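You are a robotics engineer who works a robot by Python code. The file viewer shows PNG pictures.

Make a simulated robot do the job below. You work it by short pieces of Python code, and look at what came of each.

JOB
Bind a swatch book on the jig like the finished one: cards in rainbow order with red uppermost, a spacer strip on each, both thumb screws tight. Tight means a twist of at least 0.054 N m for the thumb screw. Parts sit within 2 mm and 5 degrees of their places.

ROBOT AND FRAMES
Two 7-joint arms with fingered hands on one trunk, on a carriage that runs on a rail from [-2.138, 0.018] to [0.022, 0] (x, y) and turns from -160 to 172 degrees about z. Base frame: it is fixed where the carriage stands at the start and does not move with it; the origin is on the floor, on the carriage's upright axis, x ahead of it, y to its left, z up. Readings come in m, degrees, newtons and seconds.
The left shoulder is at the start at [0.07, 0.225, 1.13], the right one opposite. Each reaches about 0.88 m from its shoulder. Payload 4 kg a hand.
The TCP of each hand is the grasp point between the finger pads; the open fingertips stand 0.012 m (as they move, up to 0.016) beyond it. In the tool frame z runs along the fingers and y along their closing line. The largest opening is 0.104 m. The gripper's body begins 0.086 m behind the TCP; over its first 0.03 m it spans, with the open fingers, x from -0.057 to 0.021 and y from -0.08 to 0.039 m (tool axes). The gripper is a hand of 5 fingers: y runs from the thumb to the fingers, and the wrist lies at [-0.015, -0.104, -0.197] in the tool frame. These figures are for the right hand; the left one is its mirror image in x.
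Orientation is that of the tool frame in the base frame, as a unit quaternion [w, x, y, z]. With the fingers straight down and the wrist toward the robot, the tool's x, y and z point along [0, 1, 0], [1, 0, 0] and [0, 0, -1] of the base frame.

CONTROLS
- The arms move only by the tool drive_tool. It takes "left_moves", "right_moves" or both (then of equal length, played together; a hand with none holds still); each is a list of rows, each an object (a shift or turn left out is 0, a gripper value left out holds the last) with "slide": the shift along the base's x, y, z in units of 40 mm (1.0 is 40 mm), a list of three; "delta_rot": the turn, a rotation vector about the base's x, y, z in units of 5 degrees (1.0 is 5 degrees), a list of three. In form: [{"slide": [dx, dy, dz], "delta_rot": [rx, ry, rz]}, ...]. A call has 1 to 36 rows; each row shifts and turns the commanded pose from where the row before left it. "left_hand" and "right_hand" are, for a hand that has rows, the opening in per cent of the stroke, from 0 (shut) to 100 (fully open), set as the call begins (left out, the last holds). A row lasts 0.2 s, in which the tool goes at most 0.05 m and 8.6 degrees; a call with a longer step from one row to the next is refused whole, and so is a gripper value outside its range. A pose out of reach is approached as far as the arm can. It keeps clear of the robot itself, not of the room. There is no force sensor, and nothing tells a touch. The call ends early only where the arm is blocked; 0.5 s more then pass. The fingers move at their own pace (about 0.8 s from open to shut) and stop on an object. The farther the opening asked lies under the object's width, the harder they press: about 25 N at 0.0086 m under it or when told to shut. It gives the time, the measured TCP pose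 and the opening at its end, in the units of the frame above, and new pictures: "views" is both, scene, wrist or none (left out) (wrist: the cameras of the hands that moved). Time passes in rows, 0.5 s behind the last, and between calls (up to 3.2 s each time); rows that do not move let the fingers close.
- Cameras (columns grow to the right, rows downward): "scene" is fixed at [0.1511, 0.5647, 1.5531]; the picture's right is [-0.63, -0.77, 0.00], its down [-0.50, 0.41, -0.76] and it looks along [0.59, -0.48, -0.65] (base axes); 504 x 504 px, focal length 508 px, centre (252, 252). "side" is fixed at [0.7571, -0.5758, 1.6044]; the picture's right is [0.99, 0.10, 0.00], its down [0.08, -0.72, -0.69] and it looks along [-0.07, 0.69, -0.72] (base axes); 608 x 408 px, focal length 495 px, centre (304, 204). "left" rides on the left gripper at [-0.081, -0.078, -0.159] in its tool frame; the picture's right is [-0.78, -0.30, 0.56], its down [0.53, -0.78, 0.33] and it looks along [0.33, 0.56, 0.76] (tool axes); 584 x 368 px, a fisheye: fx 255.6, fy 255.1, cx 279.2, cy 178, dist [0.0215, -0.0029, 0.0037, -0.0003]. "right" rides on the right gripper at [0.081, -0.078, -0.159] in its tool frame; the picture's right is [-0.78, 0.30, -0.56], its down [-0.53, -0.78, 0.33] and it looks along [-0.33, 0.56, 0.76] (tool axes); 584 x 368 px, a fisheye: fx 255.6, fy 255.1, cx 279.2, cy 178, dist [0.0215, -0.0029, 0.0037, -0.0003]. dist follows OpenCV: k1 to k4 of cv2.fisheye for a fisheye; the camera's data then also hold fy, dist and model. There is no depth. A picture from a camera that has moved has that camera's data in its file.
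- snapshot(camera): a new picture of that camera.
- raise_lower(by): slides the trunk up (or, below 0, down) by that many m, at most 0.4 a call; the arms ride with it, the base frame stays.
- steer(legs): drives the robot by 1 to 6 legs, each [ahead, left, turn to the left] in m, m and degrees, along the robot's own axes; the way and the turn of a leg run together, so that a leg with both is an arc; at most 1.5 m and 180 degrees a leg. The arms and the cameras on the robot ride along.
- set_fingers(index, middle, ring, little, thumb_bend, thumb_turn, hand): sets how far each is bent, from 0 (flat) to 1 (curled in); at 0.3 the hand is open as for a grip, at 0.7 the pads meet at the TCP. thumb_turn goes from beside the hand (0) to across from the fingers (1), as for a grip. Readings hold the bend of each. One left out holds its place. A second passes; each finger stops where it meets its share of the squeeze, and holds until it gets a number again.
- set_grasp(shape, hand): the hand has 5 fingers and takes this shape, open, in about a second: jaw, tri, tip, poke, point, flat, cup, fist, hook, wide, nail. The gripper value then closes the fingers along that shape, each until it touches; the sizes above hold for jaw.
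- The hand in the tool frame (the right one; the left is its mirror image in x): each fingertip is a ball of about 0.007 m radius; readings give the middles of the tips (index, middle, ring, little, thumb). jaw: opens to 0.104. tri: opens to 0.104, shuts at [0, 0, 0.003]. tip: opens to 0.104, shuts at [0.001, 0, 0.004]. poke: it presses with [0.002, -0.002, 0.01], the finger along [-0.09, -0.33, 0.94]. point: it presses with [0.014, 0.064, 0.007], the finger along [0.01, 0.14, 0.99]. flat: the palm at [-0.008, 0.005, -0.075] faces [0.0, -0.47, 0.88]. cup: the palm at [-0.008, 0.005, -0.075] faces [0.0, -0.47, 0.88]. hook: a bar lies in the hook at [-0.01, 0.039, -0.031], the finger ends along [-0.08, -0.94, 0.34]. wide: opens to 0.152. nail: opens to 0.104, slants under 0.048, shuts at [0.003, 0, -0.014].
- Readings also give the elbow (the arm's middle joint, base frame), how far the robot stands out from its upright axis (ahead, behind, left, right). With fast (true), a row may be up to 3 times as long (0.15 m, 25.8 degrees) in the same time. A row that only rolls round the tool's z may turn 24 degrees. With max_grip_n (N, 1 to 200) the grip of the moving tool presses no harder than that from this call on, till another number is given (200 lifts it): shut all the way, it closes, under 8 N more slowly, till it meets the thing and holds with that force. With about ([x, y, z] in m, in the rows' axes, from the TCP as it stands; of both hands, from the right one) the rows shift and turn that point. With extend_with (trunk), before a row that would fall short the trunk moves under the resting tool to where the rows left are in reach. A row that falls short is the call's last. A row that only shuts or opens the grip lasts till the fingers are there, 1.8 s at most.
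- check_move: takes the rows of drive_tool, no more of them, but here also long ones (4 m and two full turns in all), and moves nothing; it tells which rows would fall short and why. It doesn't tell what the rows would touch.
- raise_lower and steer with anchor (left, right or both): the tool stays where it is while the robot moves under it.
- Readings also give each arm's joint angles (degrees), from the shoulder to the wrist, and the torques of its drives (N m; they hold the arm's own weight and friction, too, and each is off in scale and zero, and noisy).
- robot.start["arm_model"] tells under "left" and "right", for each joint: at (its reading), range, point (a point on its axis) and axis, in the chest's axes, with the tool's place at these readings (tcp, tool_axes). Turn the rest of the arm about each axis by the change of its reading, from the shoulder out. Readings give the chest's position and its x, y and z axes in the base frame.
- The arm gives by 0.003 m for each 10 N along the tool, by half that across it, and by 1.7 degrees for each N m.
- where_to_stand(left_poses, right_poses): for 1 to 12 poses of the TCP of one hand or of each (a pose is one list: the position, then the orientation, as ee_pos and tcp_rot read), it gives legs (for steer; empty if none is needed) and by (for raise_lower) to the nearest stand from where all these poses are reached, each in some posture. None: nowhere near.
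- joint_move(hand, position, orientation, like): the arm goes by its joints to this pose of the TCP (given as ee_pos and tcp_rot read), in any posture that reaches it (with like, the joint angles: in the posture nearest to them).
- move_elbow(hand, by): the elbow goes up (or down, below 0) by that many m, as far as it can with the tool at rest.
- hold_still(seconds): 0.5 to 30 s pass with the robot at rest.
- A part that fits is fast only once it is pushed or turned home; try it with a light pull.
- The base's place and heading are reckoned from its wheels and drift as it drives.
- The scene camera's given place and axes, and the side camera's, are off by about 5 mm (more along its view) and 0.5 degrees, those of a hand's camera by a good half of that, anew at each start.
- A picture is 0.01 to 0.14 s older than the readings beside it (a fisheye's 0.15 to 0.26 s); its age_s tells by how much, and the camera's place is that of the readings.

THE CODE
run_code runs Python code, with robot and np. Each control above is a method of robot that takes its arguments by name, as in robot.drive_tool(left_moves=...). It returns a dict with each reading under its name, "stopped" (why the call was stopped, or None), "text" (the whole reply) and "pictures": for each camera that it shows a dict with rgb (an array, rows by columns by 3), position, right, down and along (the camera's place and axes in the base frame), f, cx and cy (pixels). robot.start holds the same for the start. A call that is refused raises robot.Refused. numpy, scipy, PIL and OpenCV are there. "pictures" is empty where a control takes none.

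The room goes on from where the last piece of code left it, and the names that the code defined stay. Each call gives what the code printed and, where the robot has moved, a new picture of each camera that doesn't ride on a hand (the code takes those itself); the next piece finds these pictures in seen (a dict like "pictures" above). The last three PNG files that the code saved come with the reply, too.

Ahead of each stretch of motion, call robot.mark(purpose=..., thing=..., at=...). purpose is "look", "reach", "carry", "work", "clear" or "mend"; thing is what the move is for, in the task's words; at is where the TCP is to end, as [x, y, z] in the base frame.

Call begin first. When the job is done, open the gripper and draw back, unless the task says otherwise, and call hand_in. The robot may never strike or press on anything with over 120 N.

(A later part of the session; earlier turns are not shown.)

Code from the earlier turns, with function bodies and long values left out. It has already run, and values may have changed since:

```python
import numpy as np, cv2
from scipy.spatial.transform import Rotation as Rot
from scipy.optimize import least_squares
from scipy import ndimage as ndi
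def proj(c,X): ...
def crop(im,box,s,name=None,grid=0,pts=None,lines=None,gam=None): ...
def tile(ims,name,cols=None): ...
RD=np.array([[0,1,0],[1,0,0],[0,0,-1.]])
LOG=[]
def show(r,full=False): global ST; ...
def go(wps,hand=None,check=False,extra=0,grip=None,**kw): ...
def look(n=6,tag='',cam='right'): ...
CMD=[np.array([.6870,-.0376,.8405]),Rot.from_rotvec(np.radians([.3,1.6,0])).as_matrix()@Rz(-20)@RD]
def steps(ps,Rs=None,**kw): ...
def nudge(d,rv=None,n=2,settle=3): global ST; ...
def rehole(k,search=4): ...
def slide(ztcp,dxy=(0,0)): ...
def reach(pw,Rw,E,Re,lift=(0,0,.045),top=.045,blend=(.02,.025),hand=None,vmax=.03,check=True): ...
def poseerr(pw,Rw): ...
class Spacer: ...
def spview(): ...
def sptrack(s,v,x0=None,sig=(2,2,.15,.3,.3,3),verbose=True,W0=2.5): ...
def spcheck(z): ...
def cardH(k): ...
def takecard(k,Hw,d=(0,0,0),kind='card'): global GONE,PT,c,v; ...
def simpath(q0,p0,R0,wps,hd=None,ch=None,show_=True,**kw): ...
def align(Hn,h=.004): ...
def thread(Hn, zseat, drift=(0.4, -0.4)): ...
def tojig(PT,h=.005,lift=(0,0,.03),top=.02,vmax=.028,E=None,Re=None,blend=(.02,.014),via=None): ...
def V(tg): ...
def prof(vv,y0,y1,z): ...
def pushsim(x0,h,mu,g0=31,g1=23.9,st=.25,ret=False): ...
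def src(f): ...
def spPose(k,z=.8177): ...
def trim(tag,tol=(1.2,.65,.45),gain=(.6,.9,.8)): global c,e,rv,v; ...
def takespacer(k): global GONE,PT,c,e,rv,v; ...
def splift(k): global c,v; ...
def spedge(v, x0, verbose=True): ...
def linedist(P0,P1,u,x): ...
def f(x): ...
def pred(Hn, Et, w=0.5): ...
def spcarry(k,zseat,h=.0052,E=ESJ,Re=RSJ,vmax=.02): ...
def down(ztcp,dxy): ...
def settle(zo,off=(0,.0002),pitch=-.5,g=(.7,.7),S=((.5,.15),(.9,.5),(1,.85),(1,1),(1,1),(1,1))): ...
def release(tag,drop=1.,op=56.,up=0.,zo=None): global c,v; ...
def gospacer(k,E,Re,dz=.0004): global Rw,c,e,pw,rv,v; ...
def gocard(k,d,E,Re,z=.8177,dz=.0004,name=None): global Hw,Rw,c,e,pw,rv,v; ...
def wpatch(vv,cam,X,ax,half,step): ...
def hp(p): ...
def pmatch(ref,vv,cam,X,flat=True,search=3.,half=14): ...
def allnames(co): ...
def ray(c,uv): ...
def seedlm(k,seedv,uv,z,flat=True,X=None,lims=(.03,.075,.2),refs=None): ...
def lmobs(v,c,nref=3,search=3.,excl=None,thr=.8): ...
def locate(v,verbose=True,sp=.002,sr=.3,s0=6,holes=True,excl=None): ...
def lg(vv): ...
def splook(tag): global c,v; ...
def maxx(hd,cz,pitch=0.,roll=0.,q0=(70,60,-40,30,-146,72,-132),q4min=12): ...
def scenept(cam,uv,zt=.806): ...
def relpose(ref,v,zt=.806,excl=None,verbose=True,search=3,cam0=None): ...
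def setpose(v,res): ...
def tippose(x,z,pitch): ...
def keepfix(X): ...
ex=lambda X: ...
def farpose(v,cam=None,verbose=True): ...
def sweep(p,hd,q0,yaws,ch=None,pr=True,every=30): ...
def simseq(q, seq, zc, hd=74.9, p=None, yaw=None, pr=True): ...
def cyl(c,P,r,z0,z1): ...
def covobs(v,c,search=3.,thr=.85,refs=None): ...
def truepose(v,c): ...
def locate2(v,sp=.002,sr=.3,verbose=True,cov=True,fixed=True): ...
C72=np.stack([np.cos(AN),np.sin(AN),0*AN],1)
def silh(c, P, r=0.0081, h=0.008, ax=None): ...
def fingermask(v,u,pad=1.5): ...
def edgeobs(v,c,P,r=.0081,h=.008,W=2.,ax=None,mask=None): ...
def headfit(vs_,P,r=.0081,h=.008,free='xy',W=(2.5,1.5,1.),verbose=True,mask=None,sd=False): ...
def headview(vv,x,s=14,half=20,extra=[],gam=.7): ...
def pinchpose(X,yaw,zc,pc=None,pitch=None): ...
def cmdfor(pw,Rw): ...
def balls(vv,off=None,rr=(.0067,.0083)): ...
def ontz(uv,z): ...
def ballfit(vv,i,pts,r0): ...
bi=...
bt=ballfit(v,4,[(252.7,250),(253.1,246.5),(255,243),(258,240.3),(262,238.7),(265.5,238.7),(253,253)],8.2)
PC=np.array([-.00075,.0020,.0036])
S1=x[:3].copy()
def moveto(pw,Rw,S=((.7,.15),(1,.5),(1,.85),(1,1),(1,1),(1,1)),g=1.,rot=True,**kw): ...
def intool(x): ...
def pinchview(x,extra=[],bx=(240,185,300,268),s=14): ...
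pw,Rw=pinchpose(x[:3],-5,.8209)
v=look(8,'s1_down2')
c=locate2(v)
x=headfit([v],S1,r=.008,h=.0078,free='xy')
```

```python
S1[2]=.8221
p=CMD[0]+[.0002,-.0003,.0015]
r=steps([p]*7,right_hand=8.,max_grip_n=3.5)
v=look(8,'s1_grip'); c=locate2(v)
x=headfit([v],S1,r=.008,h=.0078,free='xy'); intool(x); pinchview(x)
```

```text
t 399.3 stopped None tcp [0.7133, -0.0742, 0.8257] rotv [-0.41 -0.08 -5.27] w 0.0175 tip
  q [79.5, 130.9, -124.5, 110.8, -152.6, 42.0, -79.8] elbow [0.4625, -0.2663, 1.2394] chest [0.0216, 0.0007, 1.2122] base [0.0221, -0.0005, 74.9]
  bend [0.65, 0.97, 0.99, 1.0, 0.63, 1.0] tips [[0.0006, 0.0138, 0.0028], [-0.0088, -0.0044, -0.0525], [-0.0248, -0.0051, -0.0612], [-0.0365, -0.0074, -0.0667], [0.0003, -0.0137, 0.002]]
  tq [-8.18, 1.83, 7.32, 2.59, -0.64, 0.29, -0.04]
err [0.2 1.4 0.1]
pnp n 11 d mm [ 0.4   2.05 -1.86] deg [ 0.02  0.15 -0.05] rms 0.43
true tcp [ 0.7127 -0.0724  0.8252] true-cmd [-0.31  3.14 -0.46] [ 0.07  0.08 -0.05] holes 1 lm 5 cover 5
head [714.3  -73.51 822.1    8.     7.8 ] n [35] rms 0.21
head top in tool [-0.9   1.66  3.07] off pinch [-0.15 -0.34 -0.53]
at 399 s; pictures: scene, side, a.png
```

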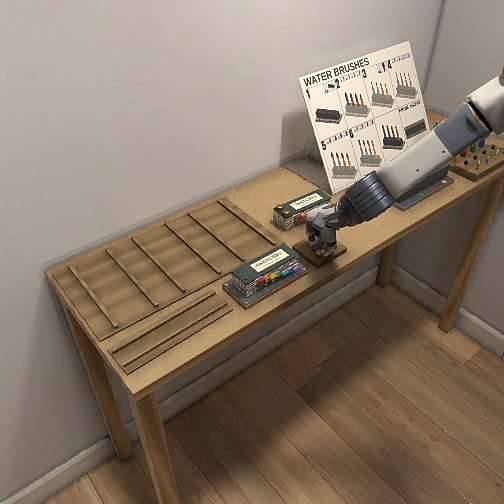

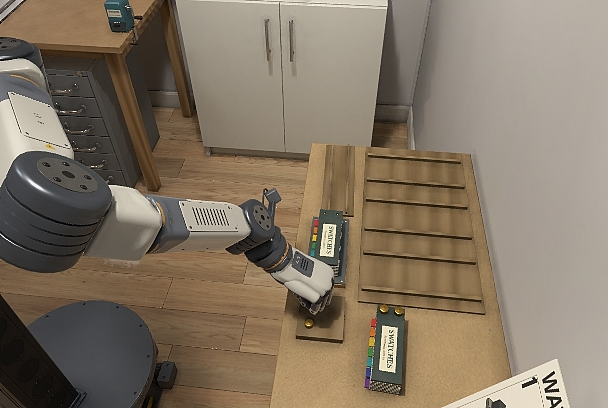

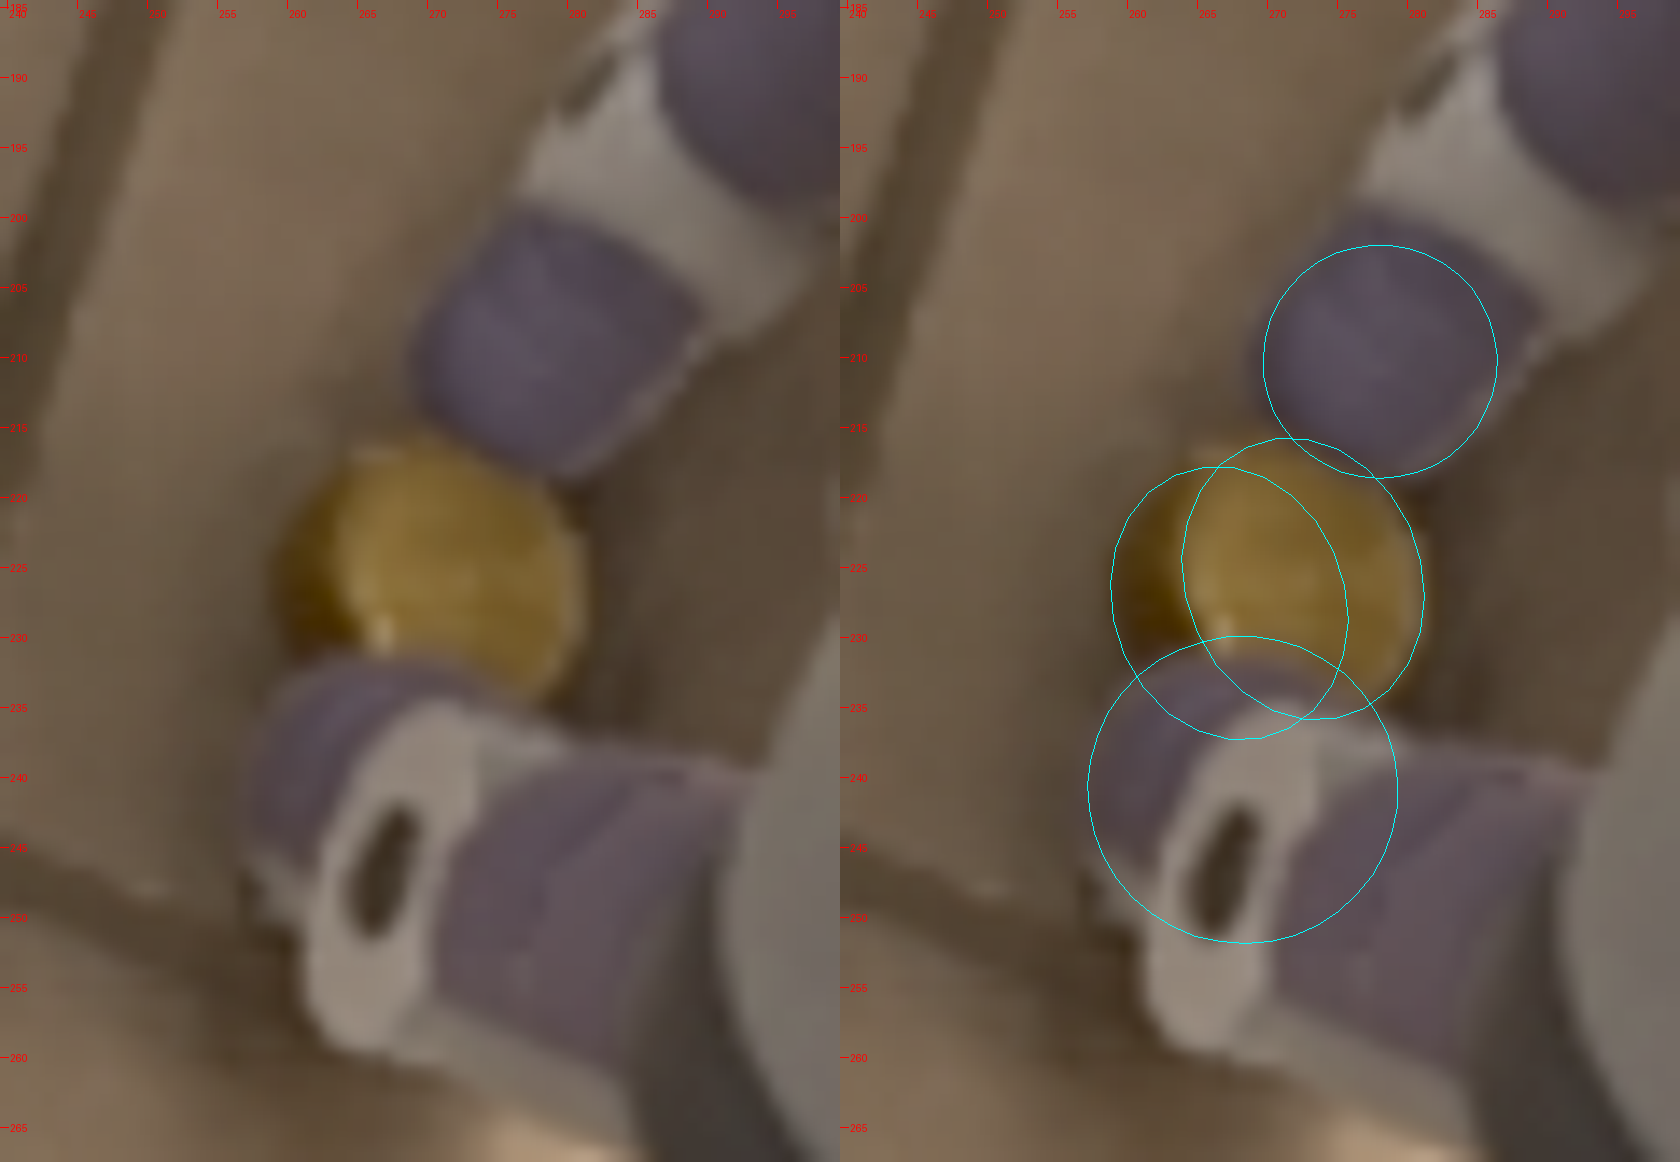

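```python
p=CMD[0].copy()
r=steps([p+[0,0,-.001],p+[0,0,-.002],p+[0,0,-.0025],p+[0,0,-.0025],p+[0,0,-.0025]],max_grip_n=1.5)
v=look(8,'s1_grip2'); c=locate2(v)
x=headfit([v],S1,r=.008,h=.0078,free='xy'); intool(x); pinchview(x)
```

```text
t 400.8 stopped None tcp [0.7131, -0.0741, 0.8258] rotv [-0.16  0.   -5.27] w 0.0163 tip
  q [79.5, 130.8, -124.5, 110.6, -152.5, 41.7, -79.8] elbow [0.4594, -0.2641, 1.2389] chest [0.0203, 0.0009, 1.2128] base [0.0221, -0.0005, 74.9]
  bend [0.64, 0.95, 0.97, 0.98, 0.64, 1.0] tips [[0.0008, 0.0144, 0.0037], [-0.0088, -0.004, -0.0518], [-0.025, -0.0064, -0.0589], [-0.0362, -0.0078, -0.0644], [-0.0004, -0.0134, 0.0021]]
  tq [-9.2, 0.99, 5.57, 2.09, -0.24, 0.27, -0.12]
err [0.  1.5 2.7]
pnp n 13 d mm [ 0.54  2.08 -2.13] deg [-0.01  0.02 -0.01] rms 0.4
true tcp [ 0.7131 -0.0724  0.8252] true-cmd [0.06 3.15 2.04] [ 0.16 -0.02 -0.02] holes 2 lm 6 cover 5
head [714.38 -73.3  822.1    8.     7.8 ] n [36] rms 0.17
head top in tool [-0.75  1.36  3.08] off pinch [ 0.   -0.64 -0.52]
at 401 s; pictures: scene, side, a.png
```

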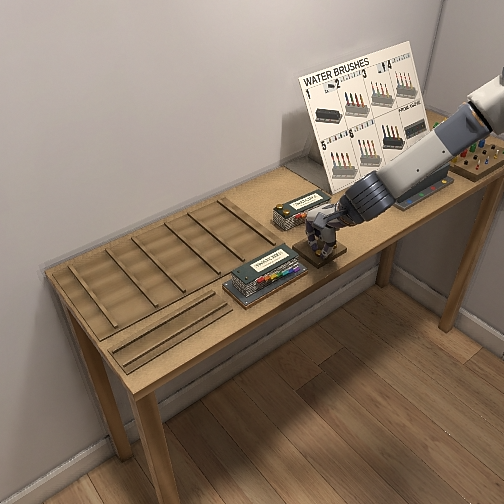

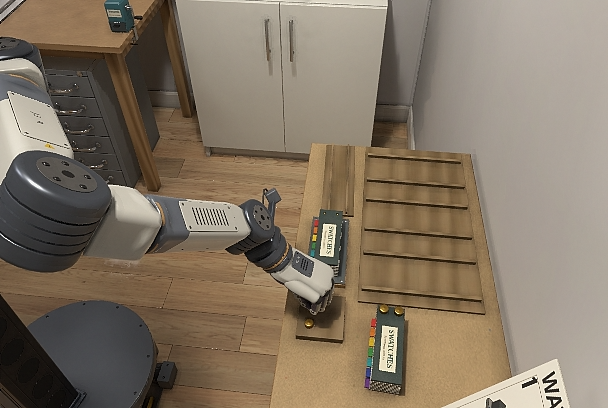

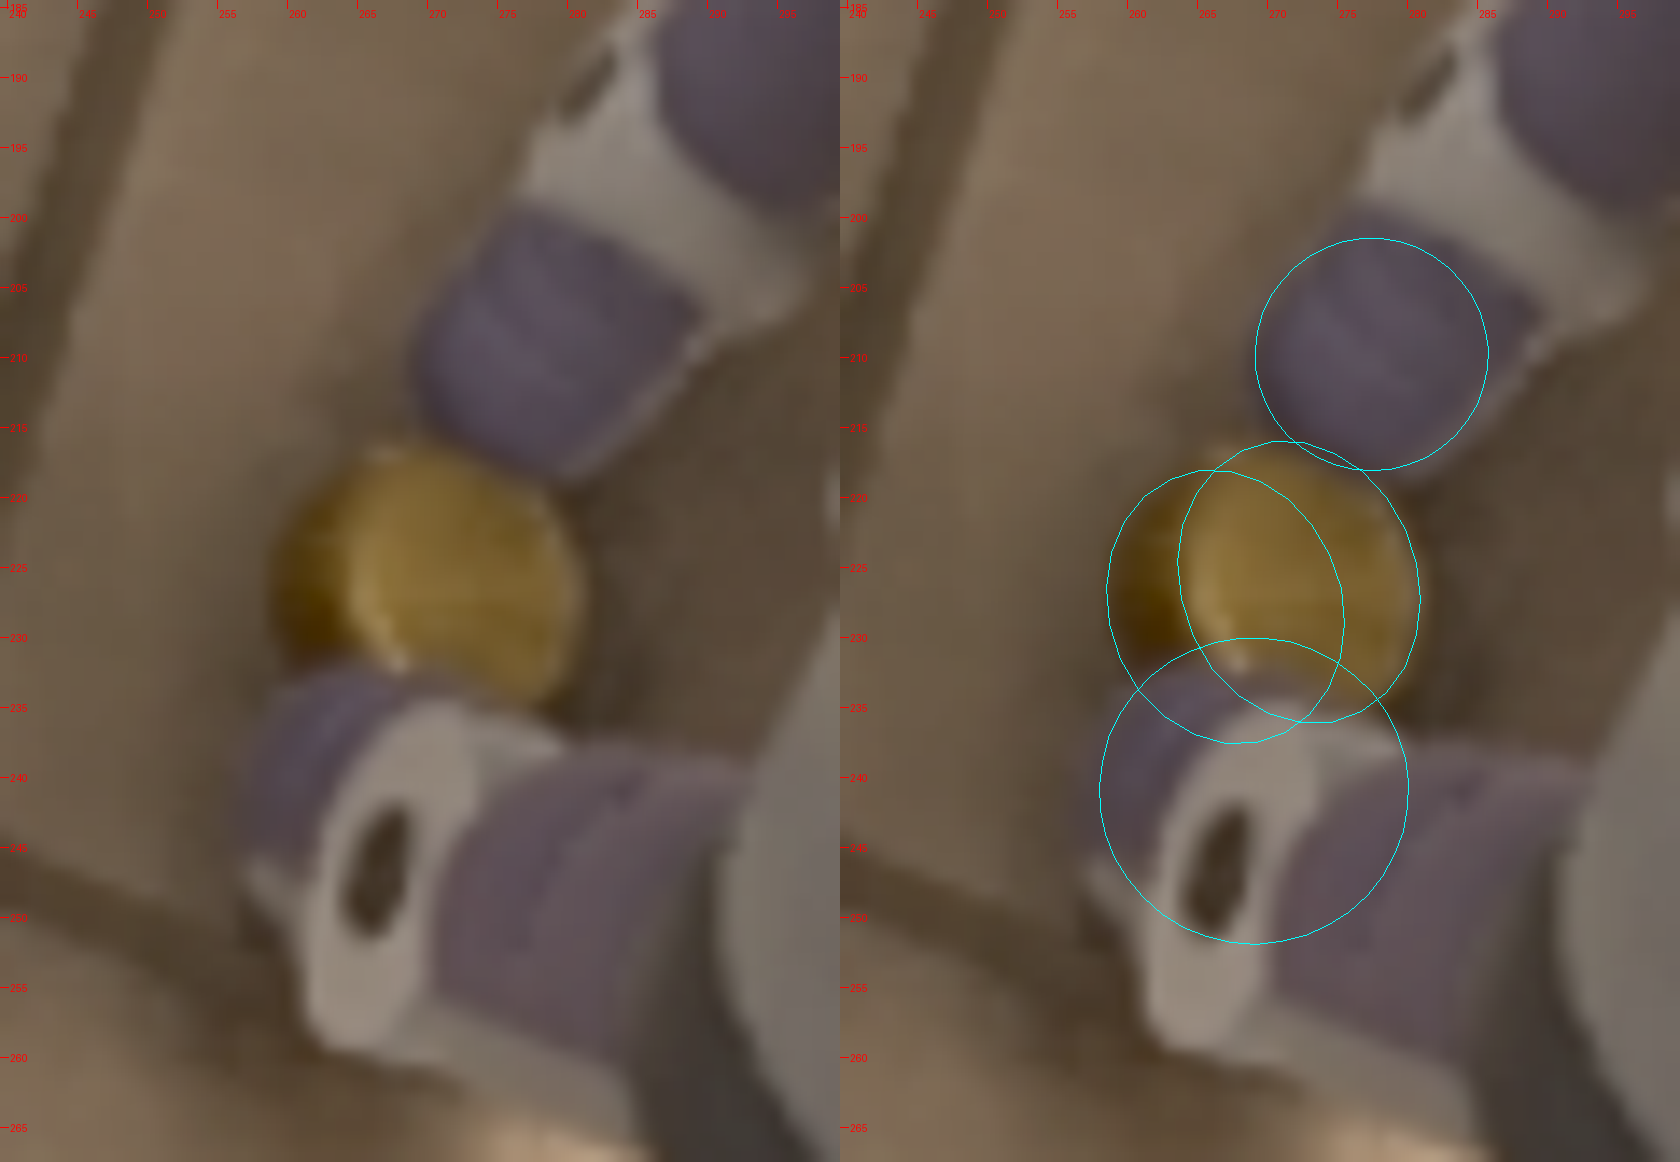

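```python
HT=intool(x).copy()
robot.mark(purpose='carry',thing='first thumb screw',at=[.748,.122,.872])
p=CMD[0].copy()
r=steps([p+[0,0,z] for z in (.001,.0025,.0045,.0065,.0065,.0065)],max_grip_n=3)
v=look(8,'s1_lift'); c=locate2(v)
def headtool(t0,free='xy',**kw):
    X=v['ptrue']+v['Rtrue']@t0; x=headfit([v],X,r=.008,h=.0078,free=free,**kw); intool(x); return x
x=headtool(HT); pinchview(x)
```

```text
head top in tool [-0.75  1.36  3.08] off pinch [ 0.   -0.64 -0.52]
t 402.2 stopped None tcp [0.7128, -0.0759, 0.8298] rotv [-0.32  0.   -5.27] w 0.0172 tip
  q [78.7, 131.2, -123.7, 111.1, -152.1, 41.7, -80.1] elbow [0.4579, -0.2642, 1.2427] chest [0.0211, -0.0003, 1.2116] base [0.0221, -0.0005, 74.9]
  bend [0.66, 0.97, 0.99, 1.0, 0.64, 1.0] tips [[0.0007, 0.0134, 0.0025], [-0.0079, -0.0044, -0.0527], [-0.0255, -0.0057, -0.0608], [-0.0378, -0.0074, -0.066], [0.0001, -0.0146, 0.0021]]
  tq [-7.79, 1.53, 8.49, 1.85, -0.72, 0.38, 0.03]
err [-0.3 -0.3  0.2]
pnp n 13 d mm [ 0.34  1.5  -1.6 ] deg [-0.04  0.12 -0.1 ] rms 0.47
true tcp [ 0.7126 -0.0742  0.8286] true-cmd [-0.45  1.34 -1.06] [ 0.06  0.14 -0.06] holes 3 lm 5 cover 5
head [714.65 -74.58 825.49   8.     7.8 ] n [37] rms 0.34
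head top in tool [-0.14  2.08  3.07] off pinch [ 0.61  0.08 -0.53]
at 402 s; pictures: scene, side, a.png
```

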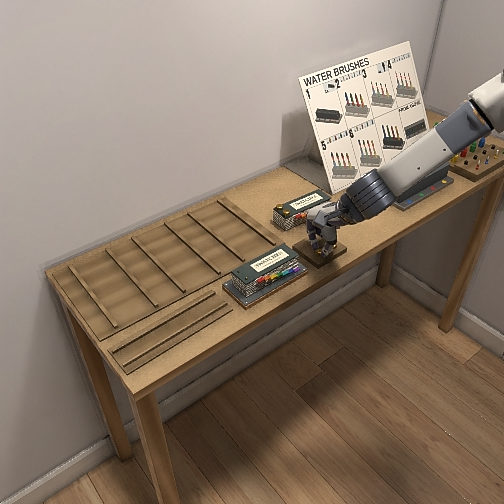

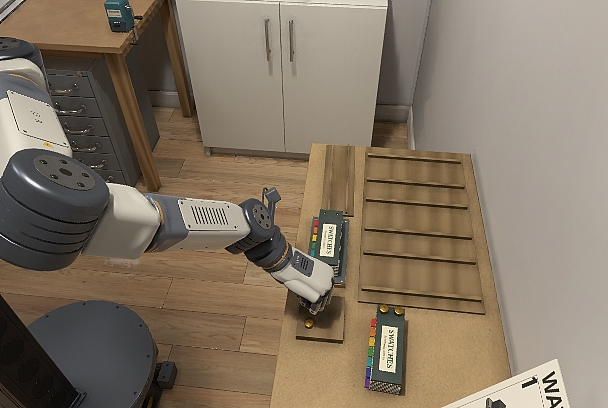

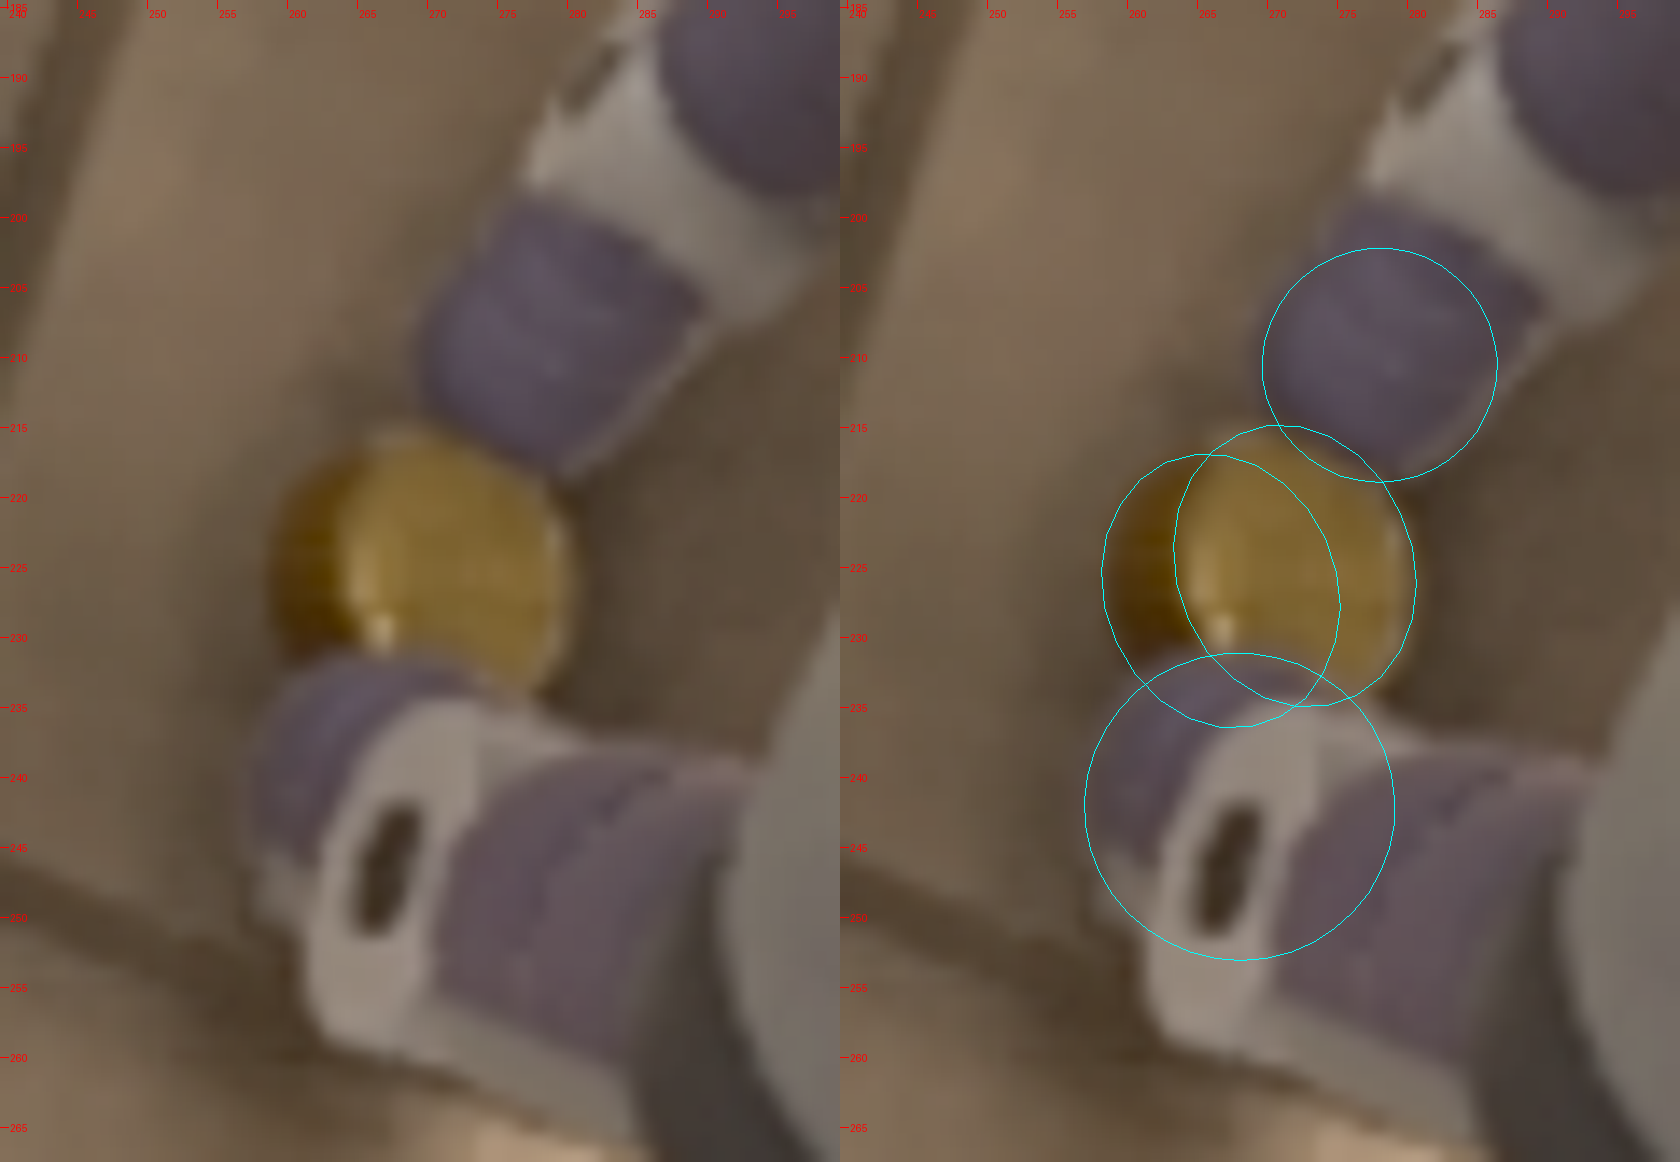

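```python
def tiltfit(vv,t0,r=.0081,h=.0078,verbose=True,ri=.0074):
    # fit head place (tool x,y at fixed z) and tilt (world axes) from outline and the inner top edge
    cc=vv['pnp']; P0=vv['ptrue']+vv['Rtrue']@t0; x=np.zeros(4); lum=vv['f32'].mean(2)
    def inner(P,ax):
        Rm=Rot.from_rotvec(np.radians(np.r_[ax,0])).as_matrix(); d=Rm.T@(cc['t']-P); sel=(C72@d)/np.linalg.norm(d[:2])>.45
        X=P+(C72*ri)@Rm.T; u=proj(cc,X); n=u-u.mean(0); n/=np.linalg.norm(n,axis=1)[:,None]; return u,n,sel
    for w in (2.,1.2,1.):
        P=P0+np.r_[x[:2],0]/1e3; e=edgeobs(vv,cc,P,r,h,w,ax=x[2:]); u,n,sel=inner(P,x[2:]); s=np.arange(-1.5,2.01,.1)
        pts=u[:,None]+n[:,None]*s[None,:,None]; I=ndi.map_coordinates(lum,[pts[...,1],pts[...,0]],order=3); g=-ndi.gaussian_filter1d(np.gradient(I,axis=1),3,axis=1,mode='nearest'); j=g.argmax(1)
        ui=u+n*s[j][:,None]; sel=sel&(j>0)&(j<len(s)-1)&fingermask(vv,u,2.5)
        def f(y):
            P=P0+np.r_[y[:2],0]/1e3
            return np.r_[((silh(cc,P,r,h,y[2:])[0]-e[0])*e[1]).sum(1)[e[2]],((inner(P,y[2:])[0]-ui)*n).sum(1)[sel],y[2:]/30]
        o=least_squares(f,x+1e-3,loss='soft_l1',f_scale=.25,x_scale=1.,diff_step=None); x=o.x
    if verbose: print(vv['tag'],'tool',(vv['Rtrue'].T@(P0+np.r_[x[:2],0]/1e3-vv['ptrue'])*1e3).round(2),'world',((P0*1e3)+np.r_[x[:2],0]).round(2),'tilt',x[2:].round(1),'n',int(e[2].sum()),int(sel.sum()),'rms %.2f'%np.sqrt(np.mean(o.fun**2)))
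    return x
for tg in ('s1_via','s1_hover3','s1_down','s1_down2','s1_grip','s1_grip2'):
    vv=V(tg); tiltfit(vv,vv['Rtrue'].T@(S1-vv['ptrue']))
tiltfit(v,HT)
tile([crop(np.clip(V(t)['f32'],0,255).astype(np.uint8),(252,208,288,244),17,grid=5,gam=.65) for t in ('s1_grip','s1_grip2','s1_lift')],'a.png',cols=3)
```

```text
s1_via tool [-1.45  0.52 45.1 ] world [713.99 -72.91 822.1 ] tilt [-0.6  1.5] n 70 25 rms 0.34
s1_hover3 tool [ 1.09  2.19 14.93] world [714.11 -73.15 822.1 ] tilt [-0.9  1.4] n 66 25 rms 0.34
s1_down tool [-1.08  2.4   2.67] world [714.14 -72.78 822.1 ] tilt [-5.4  4.3] n 60 23 rms 0.32
s1_down2 tool [-0.85  2.29  3.35] world [714.11 -72.98 822.1 ] tilt [-5.1  2.9] n 67 25 rms 0.39
s1_grip tool [-0.28  2.02  3.07] world [714.72 -72.93 822.1 ] tilt [-7.1  8.1] n 35 10 rms 0.22
s1_grip2 tool [-0.65  1.65  3.08] world [714.69 -73.23 822.1 ] tilt [-1.   4.9] n 36 11 rms 0.24
s1_lift tool [-0.12  2.16  3.07] world [714.73 -74.57 825.49] tilt [0.7 3. ] n 37 13 rms 0.36
at 402 s; pictures: a.png
```

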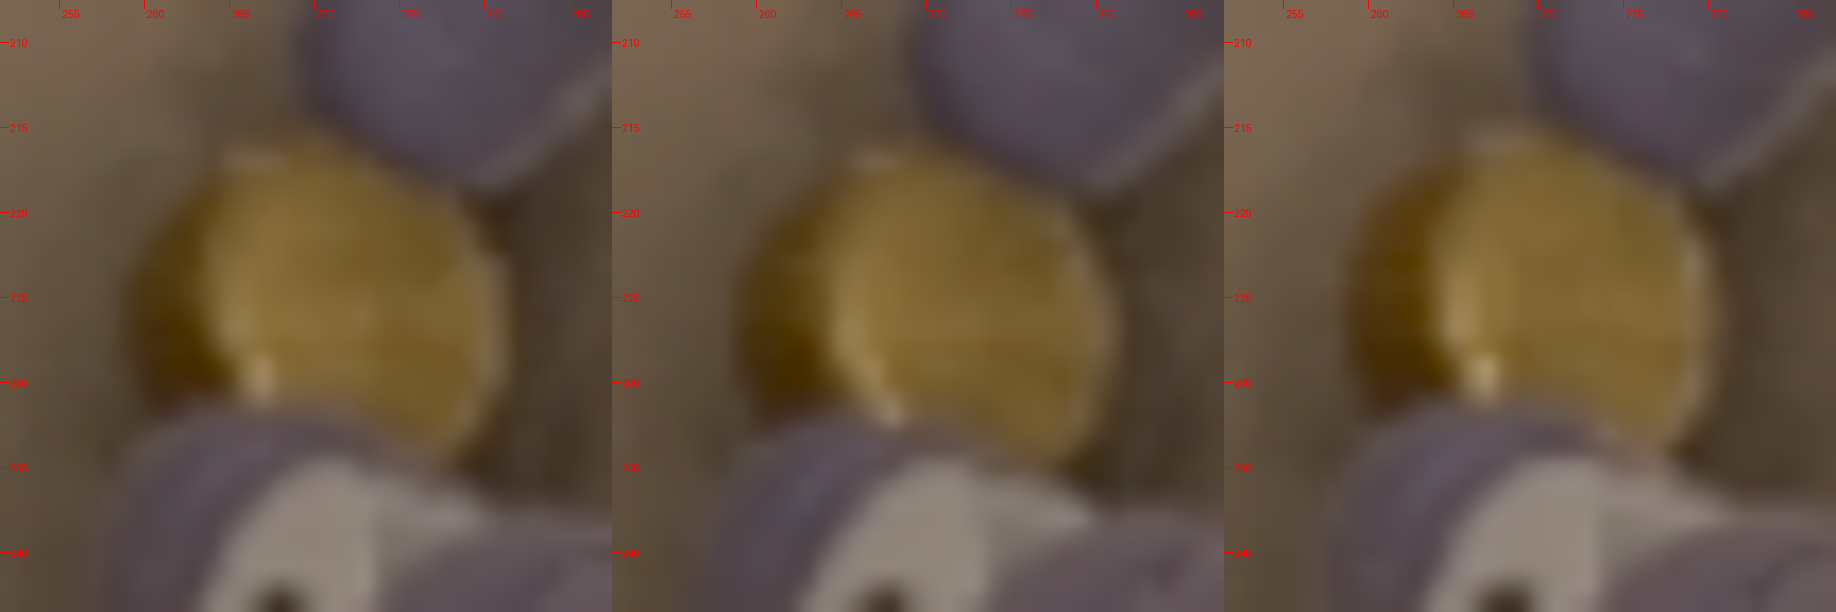

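```python
p=CMD[0].copy()
r=steps([p+[0,.0005,.003],p+[0,.0006,.007],p+[0,.0006,.013],p+[0,.0006,.023],p+[0,.003,.037],p+[.002,.01,.048],p+[.002,.01,.048],p+[.002,.01,.048]])
v=look(8,'s1_up'); c=locate2(v)
x=headtool(HT); tiltfit(v,HT)
sc_=look(16,'scene_scr','scene'); sd=look(16,'side_scr','side')
def fixedview(cc,X,half=14,s=22,L=.01):
    u=proj(cc,X).round().astype(int); i_=np.clip(cc['f32'],0,255).astype(np.uint8)
    return crop(i_,(u[0]-half,u[1]-half,u[0]+half,u[1]+half),s,grid=5,gam=.8),crop(i_,(u[0]-half,u[1]-half,u[0]+half,u[1]+half),s,grid=5,gam=.8,lines=cyl(cc,X,.008,X[2]-.0078,X[2])+[proj(cc,np.array([X,X-[0,0,.0078+L]]))])
im=np.clip(v['f32'],0,255).astype(np.uint8)
a1,a2=fixedview(sc_,x[:3]); b1,b2=fixedview(sd,x[:3])
tile([a1,b1,crop(im,(246,204,290,248),14,grid=5,gam=.65),a2,b2,crop(im,(246,204,290,248),14,grid=5,gam=.65,lines=cyl(c,x,.008,x[2]-.0078,x[2])+[proj(c,np.array([x[:3],x[:3]-[0,0,.0178]]))])],'a.png',cols=3)
```

```text
t 404.3 stopped None tcp [0.7161, -0.0655, 0.8775] rotv [-0.32  0.   -5.27] w 0.0077 tip
  q [70.7, 133.7, -112.2, 115.7, -143.1, 43.6, -84.8] elbow [0.4517, -0.2644, 1.2775] chest [0.0208, -0.0006, 1.2082] base [0.0221, -0.0005, 74.9]
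  bend [0.67, 0.94, 0.96, 0.96, 0.67, 1.0] tips [[0.0005, 0.0113, 0.0042], [-0.0089, -0.005, -0.0482], [-0.0245, -0.0074, -0.0562], [-0.0359, -0.0098, -0.062], [-0.0004, -0.0109, 0.0024]]
  tq [-7.49, 2.82, 8.12, 1.53, -0.71, 0.18, 0.03]
err [ 1.   0.1 -0.1]
pnp n 16 d mm [-0.05  1.04  0.03] deg [-0.12  0.18 -0.18] rms 0.41
true tcp [ 0.7156 -0.0636  0.8762] true-cmd [ 0.57  1.95 -1.45] [ 0.03  0.11 -0.11] holes 3 lm 8 cover 5
head [716.88 -64.52 873.1    8.     7.8 ] n [0] rms nan
head top in tool [-0.75  1.36  3.08] off pinch [ 0.   -0.64 -0.52]
s1_up tool [-0.61  2.01  3.08] world [717.55 -64.45 873.1 ] tilt [ 0.5 -0.4] n 0 6 rms 0.25
at 404 s; pictures: scene, side, a.png
```

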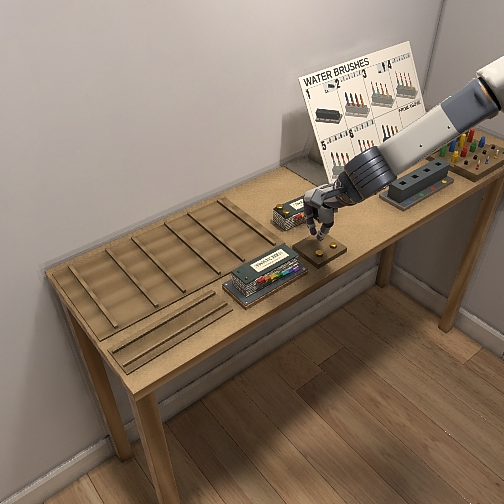

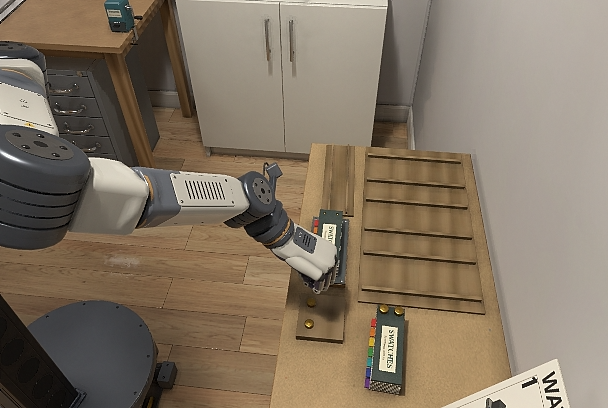

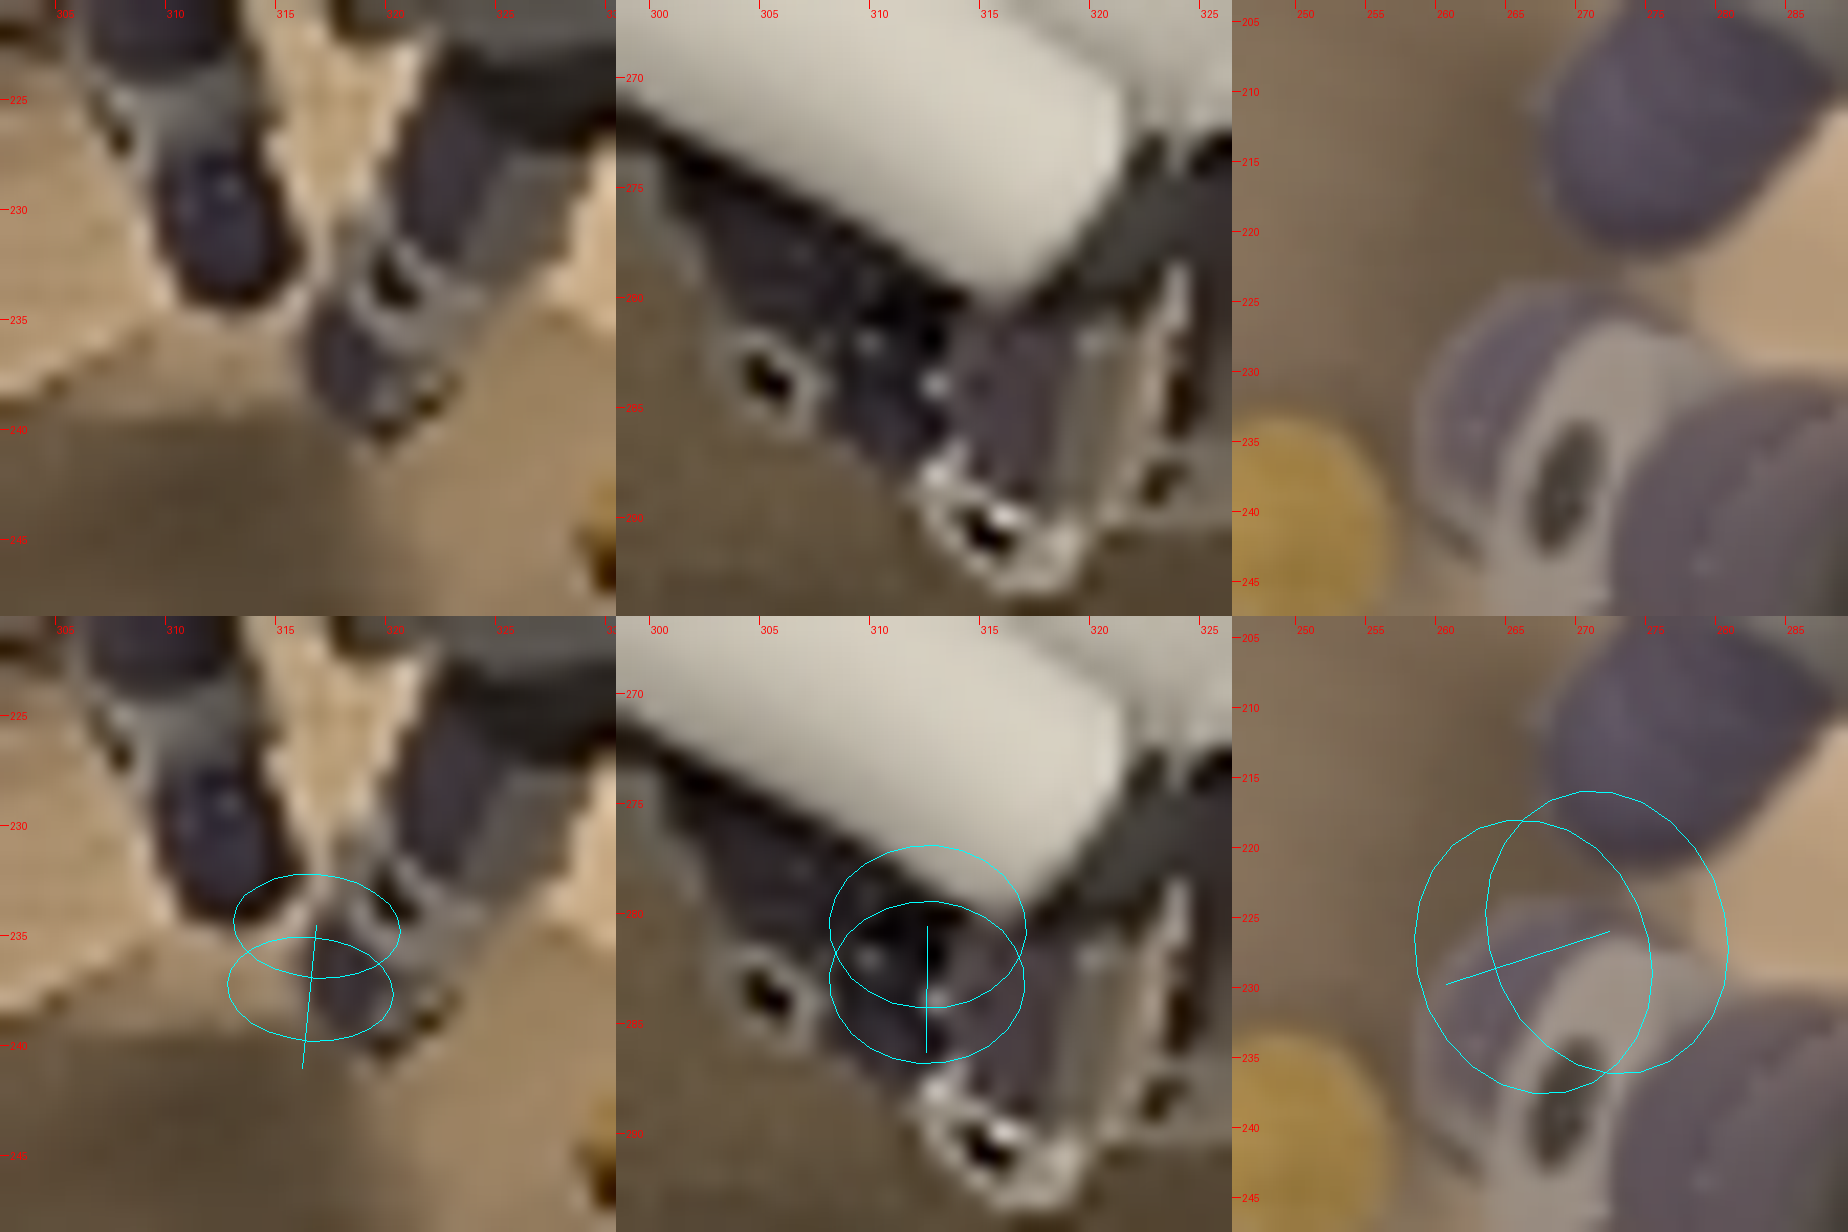

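```python
x=headfit([v],S1,r=.008,h=.0078,free='xy')
for tg in ('nail hover','nail down','nail closed','nail shut','p2low','p2down','p2grip','p2lift'):
    x_=V(tg); print(tg,x_['tcp'].round(4),x_.get('ptrue',np.zeros(3)).round(4),np.degrees(Rot.from_matrix(x_['Rt']@RD.T).as_rotvec()).round(1),x_['tips'][[0,4]].tolist())
for L in LOG:
    if 77<L['clock']<84 or 104<L['clock']<112: print(L['clock'],L['right_ee_pos'],L['right_width'],L['right_joint torques'])
im=np.clip(v['f32'],0,255).astype(np.uint8)
tile([crop(im,(200,170,320,290),7,grid=10,gam=.7,lines=cyl(c,S1,.008,S1[2]-.0078,S1[2])),crop(np.clip(sc_['f32'],0,255).astype(np.uint8),(290,215,350,275),14,grid=10,gam=.8)],'a.png')
```

```text
head [714.05 -73.06 822.1    8.     7.8 ] n [62] rms 0.30
nail hover [ 0.6867 -0.0376  0.8316] [ 0.6868 -0.0376  0.8293] [-0.  -0.  13.1] [[0.0024, 0.0138, -0.0141], [0.0024, -0.0157, -0.016]]
nail down [ 0.6867 -0.0365  0.795 ] [ 0.6877 -0.0365  0.7933] [-0.2 -0.5  1.1] [[0.0033, 0.0142, -0.0126], [0.0028, -0.0148, -0.0151]]
nail closed [ 0.6866 -0.0362  0.7951] [ 0.6861 -0.0362  0.7931] [-0.1 -0.3  1.3] [[0.0036, 0.0091, -0.0133], [0.003, -0.0097, -0.0158]]
nail shut [ 0.6866 -0.036   0.7949] [ 0.686  -0.036   0.7929] [-0.1 -0.2  1.3] [[0.0042, 0.0071, -0.0132], [0.0025, -0.0077, -0.0147]]
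p2low [ 1.0039 -0.0947  0.8031] [ 1.007  -0.0919  0.802 ] [-0.1 -0.1 -8.2] [[0.0033, 0.0187, -0.0125], [0.0029, -0.0209, -0.0151]]
p2down [ 1.0051 -0.0939  0.7937] [ 1.0075 -0.0913  0.7917] [-0.1 -0.1 -8.2] [[0.0033, 0.0187, -0.0125], [0.0029, -0.0209, -0.0151]]
p2grip [ 1.0049 -0.094   0.7937] [ 1.0069 -0.0913  0.792 ] [-0.1 -0.1 -8.2] [[0.0047, 0.0112, -0.0133], [0.0037, -0.0148, -0.0147]]
p2lift [ 1.0039 -0.0937  0.8009] [ 1.0069 -0.0914  0.7987] [-0.1 -0.1 -8.2] [[0.0047, 0.0112, -0.0133], [0.0037, -0.0148, -0.0147]]
77.6 [0.6875, -0.0383, 0.8297] 0.0147 [-5.54, -1.67, 10.08, 3.0, -0.68, -0.23, 0.04]
79.6 [0.6882, -0.0372, 0.7941] 0.0138 [-5.52, -1.48, 9.56, 3.32, -0.77, 0.01, -0.03]
80.5 [0.6868, -0.0367, 0.795] 0.0136 [-6.96, -1.66, 6.46, 3.57, 0.07, 0.26, 0.12]
81.8 [0.6859, -0.0366, 0.7949] 0.0033 [-5.89, -1.41, 6.97, 3.2, 0.08, 0.17, -0.02]
82.6 [0.686, -0.0364, 0.7948] 0.0005 [-5.95, -1.69, 7.57, 2.52, -0.17, 0.24, 0.0]
104.9 [1.0072, -0.0921, 0.8482] 0.023 [5.74, 10.44, 4.83, -1.55, -0.42, -0.37, 0.02]
106.6 [1.0042, -0.0931, 0.803] 0.023 [5.81, 8.98, 4.9, -2.57, -0.35, -0.28, -0.1]
107.7 [1.0045, -0.0929, 0.7935] 0.0233 [6.01, 8.41, 4.26, -2.3, -0.46, -0.32, 0.0]
109.9 [1.0043, -0.093, 0.7935] 0.0089 [5.0, 7.84, 4.51, -2.95, -0.37, -0.34, -0.02]
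111.2 [1.003, -0.094, 0.8] 0.0088 [5.39, 9.37, 4.44, -2.42, -0.31, -0.35, -0.05]
at 404 s; pictures: a.png
```

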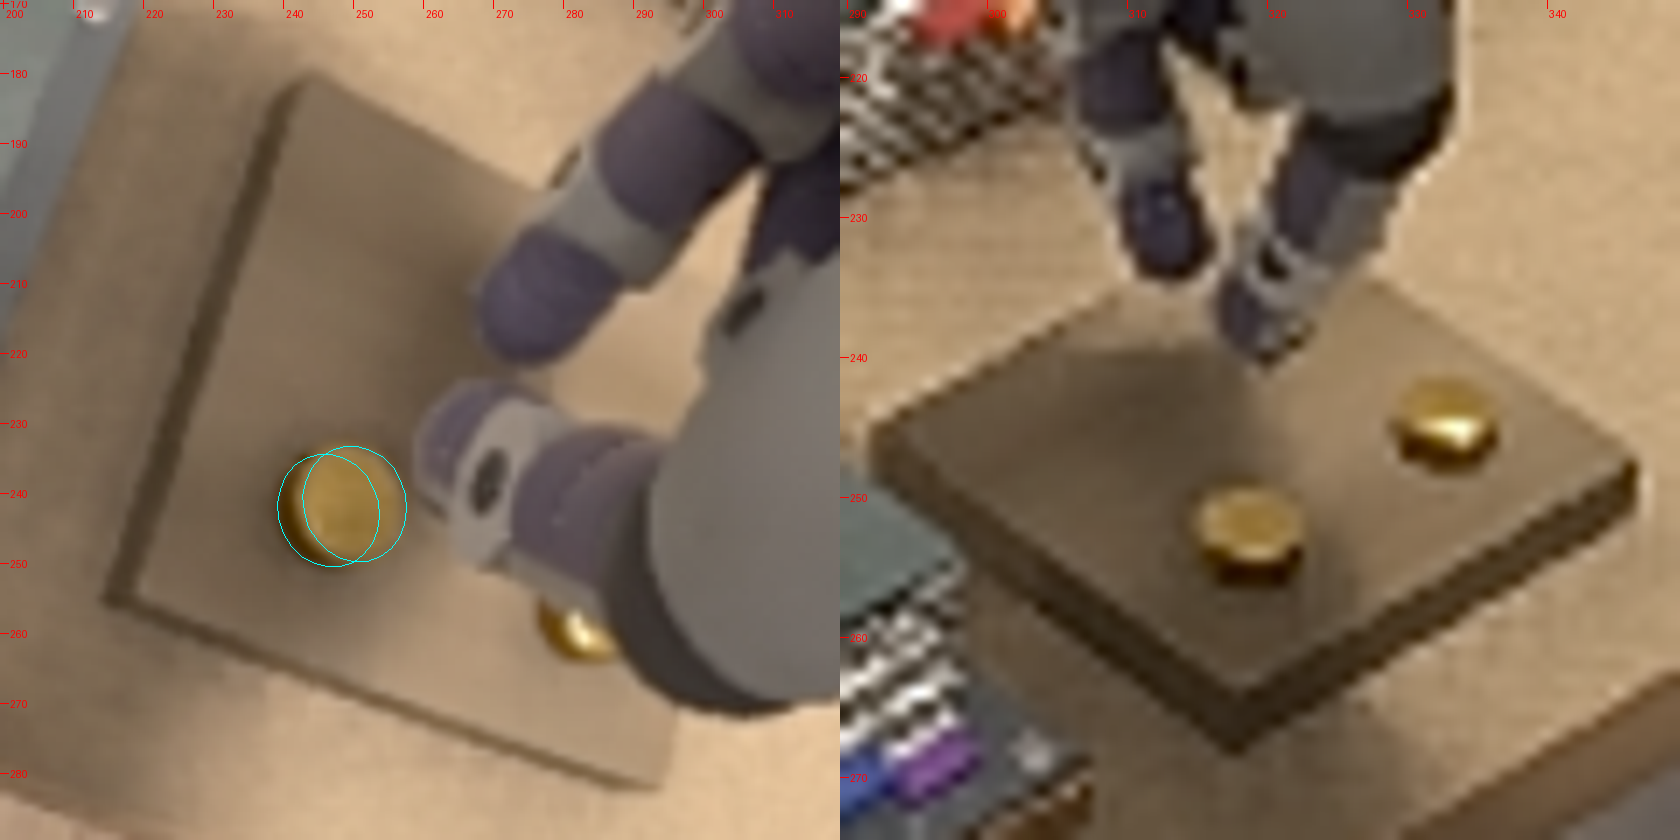

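```python
robot.mark(purpose='mend',thing='first thumb screw',at=[.713,-.077,.808])
r=robot.set_grasp(shape='nail',hand='right'); show(r)
PCN=np.array([.002,.0015,-.0065]); PITCH=0.
S1=np.array([.7141,-.0731,.8221])
pw,Rw=pinchpose(S1,-5,.827,pc=PCN); pn,Rn=cmdfor(pw,Rw); pn[2]-=.0005
wps=[(pn+[0,0,.02],Rn),(pn,Rn)]
o=simpath(ST['right_joint angles'],CMD[0],CMD[1],wps+[(pn-[0,0,.014],Rn)],show_=False,vmax=.01); print(o[-1][0].round(0))
r=go(wps,hand=26,grip=30,vmax=.008,blend=.01,extra=3)
v=look(8,'s1n_hover'); c=locate2(v); poseerr(pw,Rw)
x=headfit([v],S1,r=.008,h=.0078,free='xy'); intool(x); pinchview(x,bx=(245,180,305,263))
```

```text
t 405.2 stopped None tcp [0.7161, -0.0655, 0.8774] rotv [-0.32 -0.16 -5.27] w 0.0957 nail
  q [70.7, 133.7, -112.3, 115.6, -143.1, 43.6, -84.7] elbow [0.4517, -0.2644, 1.2775] chest [0.0208, -0.0007, 1.2082] base [0.0221, -0.0005, 74.9]
  bend [0.32, 0.93, 0.95, 0.96, 0.34, 0.97] tips [[0.0002, 0.0564, 0.0031], [-0.0094, -0.0042, -0.0465], [-0.0239, -0.0071, -0.0549], [-0.0359, -0.0098, -0.062], [0.0003, -0.0557, 0.0028]]
  tq [-7.52, 3.4, 8.61, 1.43, -0.69, 0.2, -0.03]
[  81.  130. -128.  109. -155.   41.  -78.]
t 408.0 stopped None tcp [0.7123, -0.0756, 0.822] rotv [ 0.   -0.32 -4.78] w 0.0274 nail
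  q [79.9, 131.3, -125.4, 110.7, -154.1, 40.8, -79.2] elbow [0.457, -0.266, 1.2366] chest [0.0204, -0.0006, 1.2107] base [0.0221, -0.0005, 74.9]
  bend [0.71, 0.93, 0.95, 0.96, 0.5, 1.0] tips [[0.0025, 0.0207, -0.0144], [-0.0094, -0.0042, -0.0465], [-0.0252, -0.0074, -0.055], [-0.0364, -0.0072, -0.0619], [0.0014, -0.0217, -0.0149]]
  tq [-9.18, 2.2, 8.37, 2.12, -0.59, 0.29, -0.01]
  rows 13 err mm [0.4 1.3 0.6] deg [ 0.02 -0.21  0.11]
pnp n 12 d mm [ 0.05  1.34 -1.16] deg [0.06 0.06 0.02] rms 0.37
true tcp [ 0.7118 -0.0745  0.8206] true-cmd [-0.09  2.43 -0.81] [ 0.24 -0.06  0.21] holes 2 lm 5 cover 5
pose err mm [-0.66  0.49  0.14] deg [ 0.21 -0.18  0.32]
head [714.21 -73.31 822.1    8.     7.8 ] n [66] rms 0.22
head top in tool [ 1.36  2.33 -1.45] off pinch [ 2.11  0.33 -5.05]
at 408 s; pictures: scene, side, a.png
```

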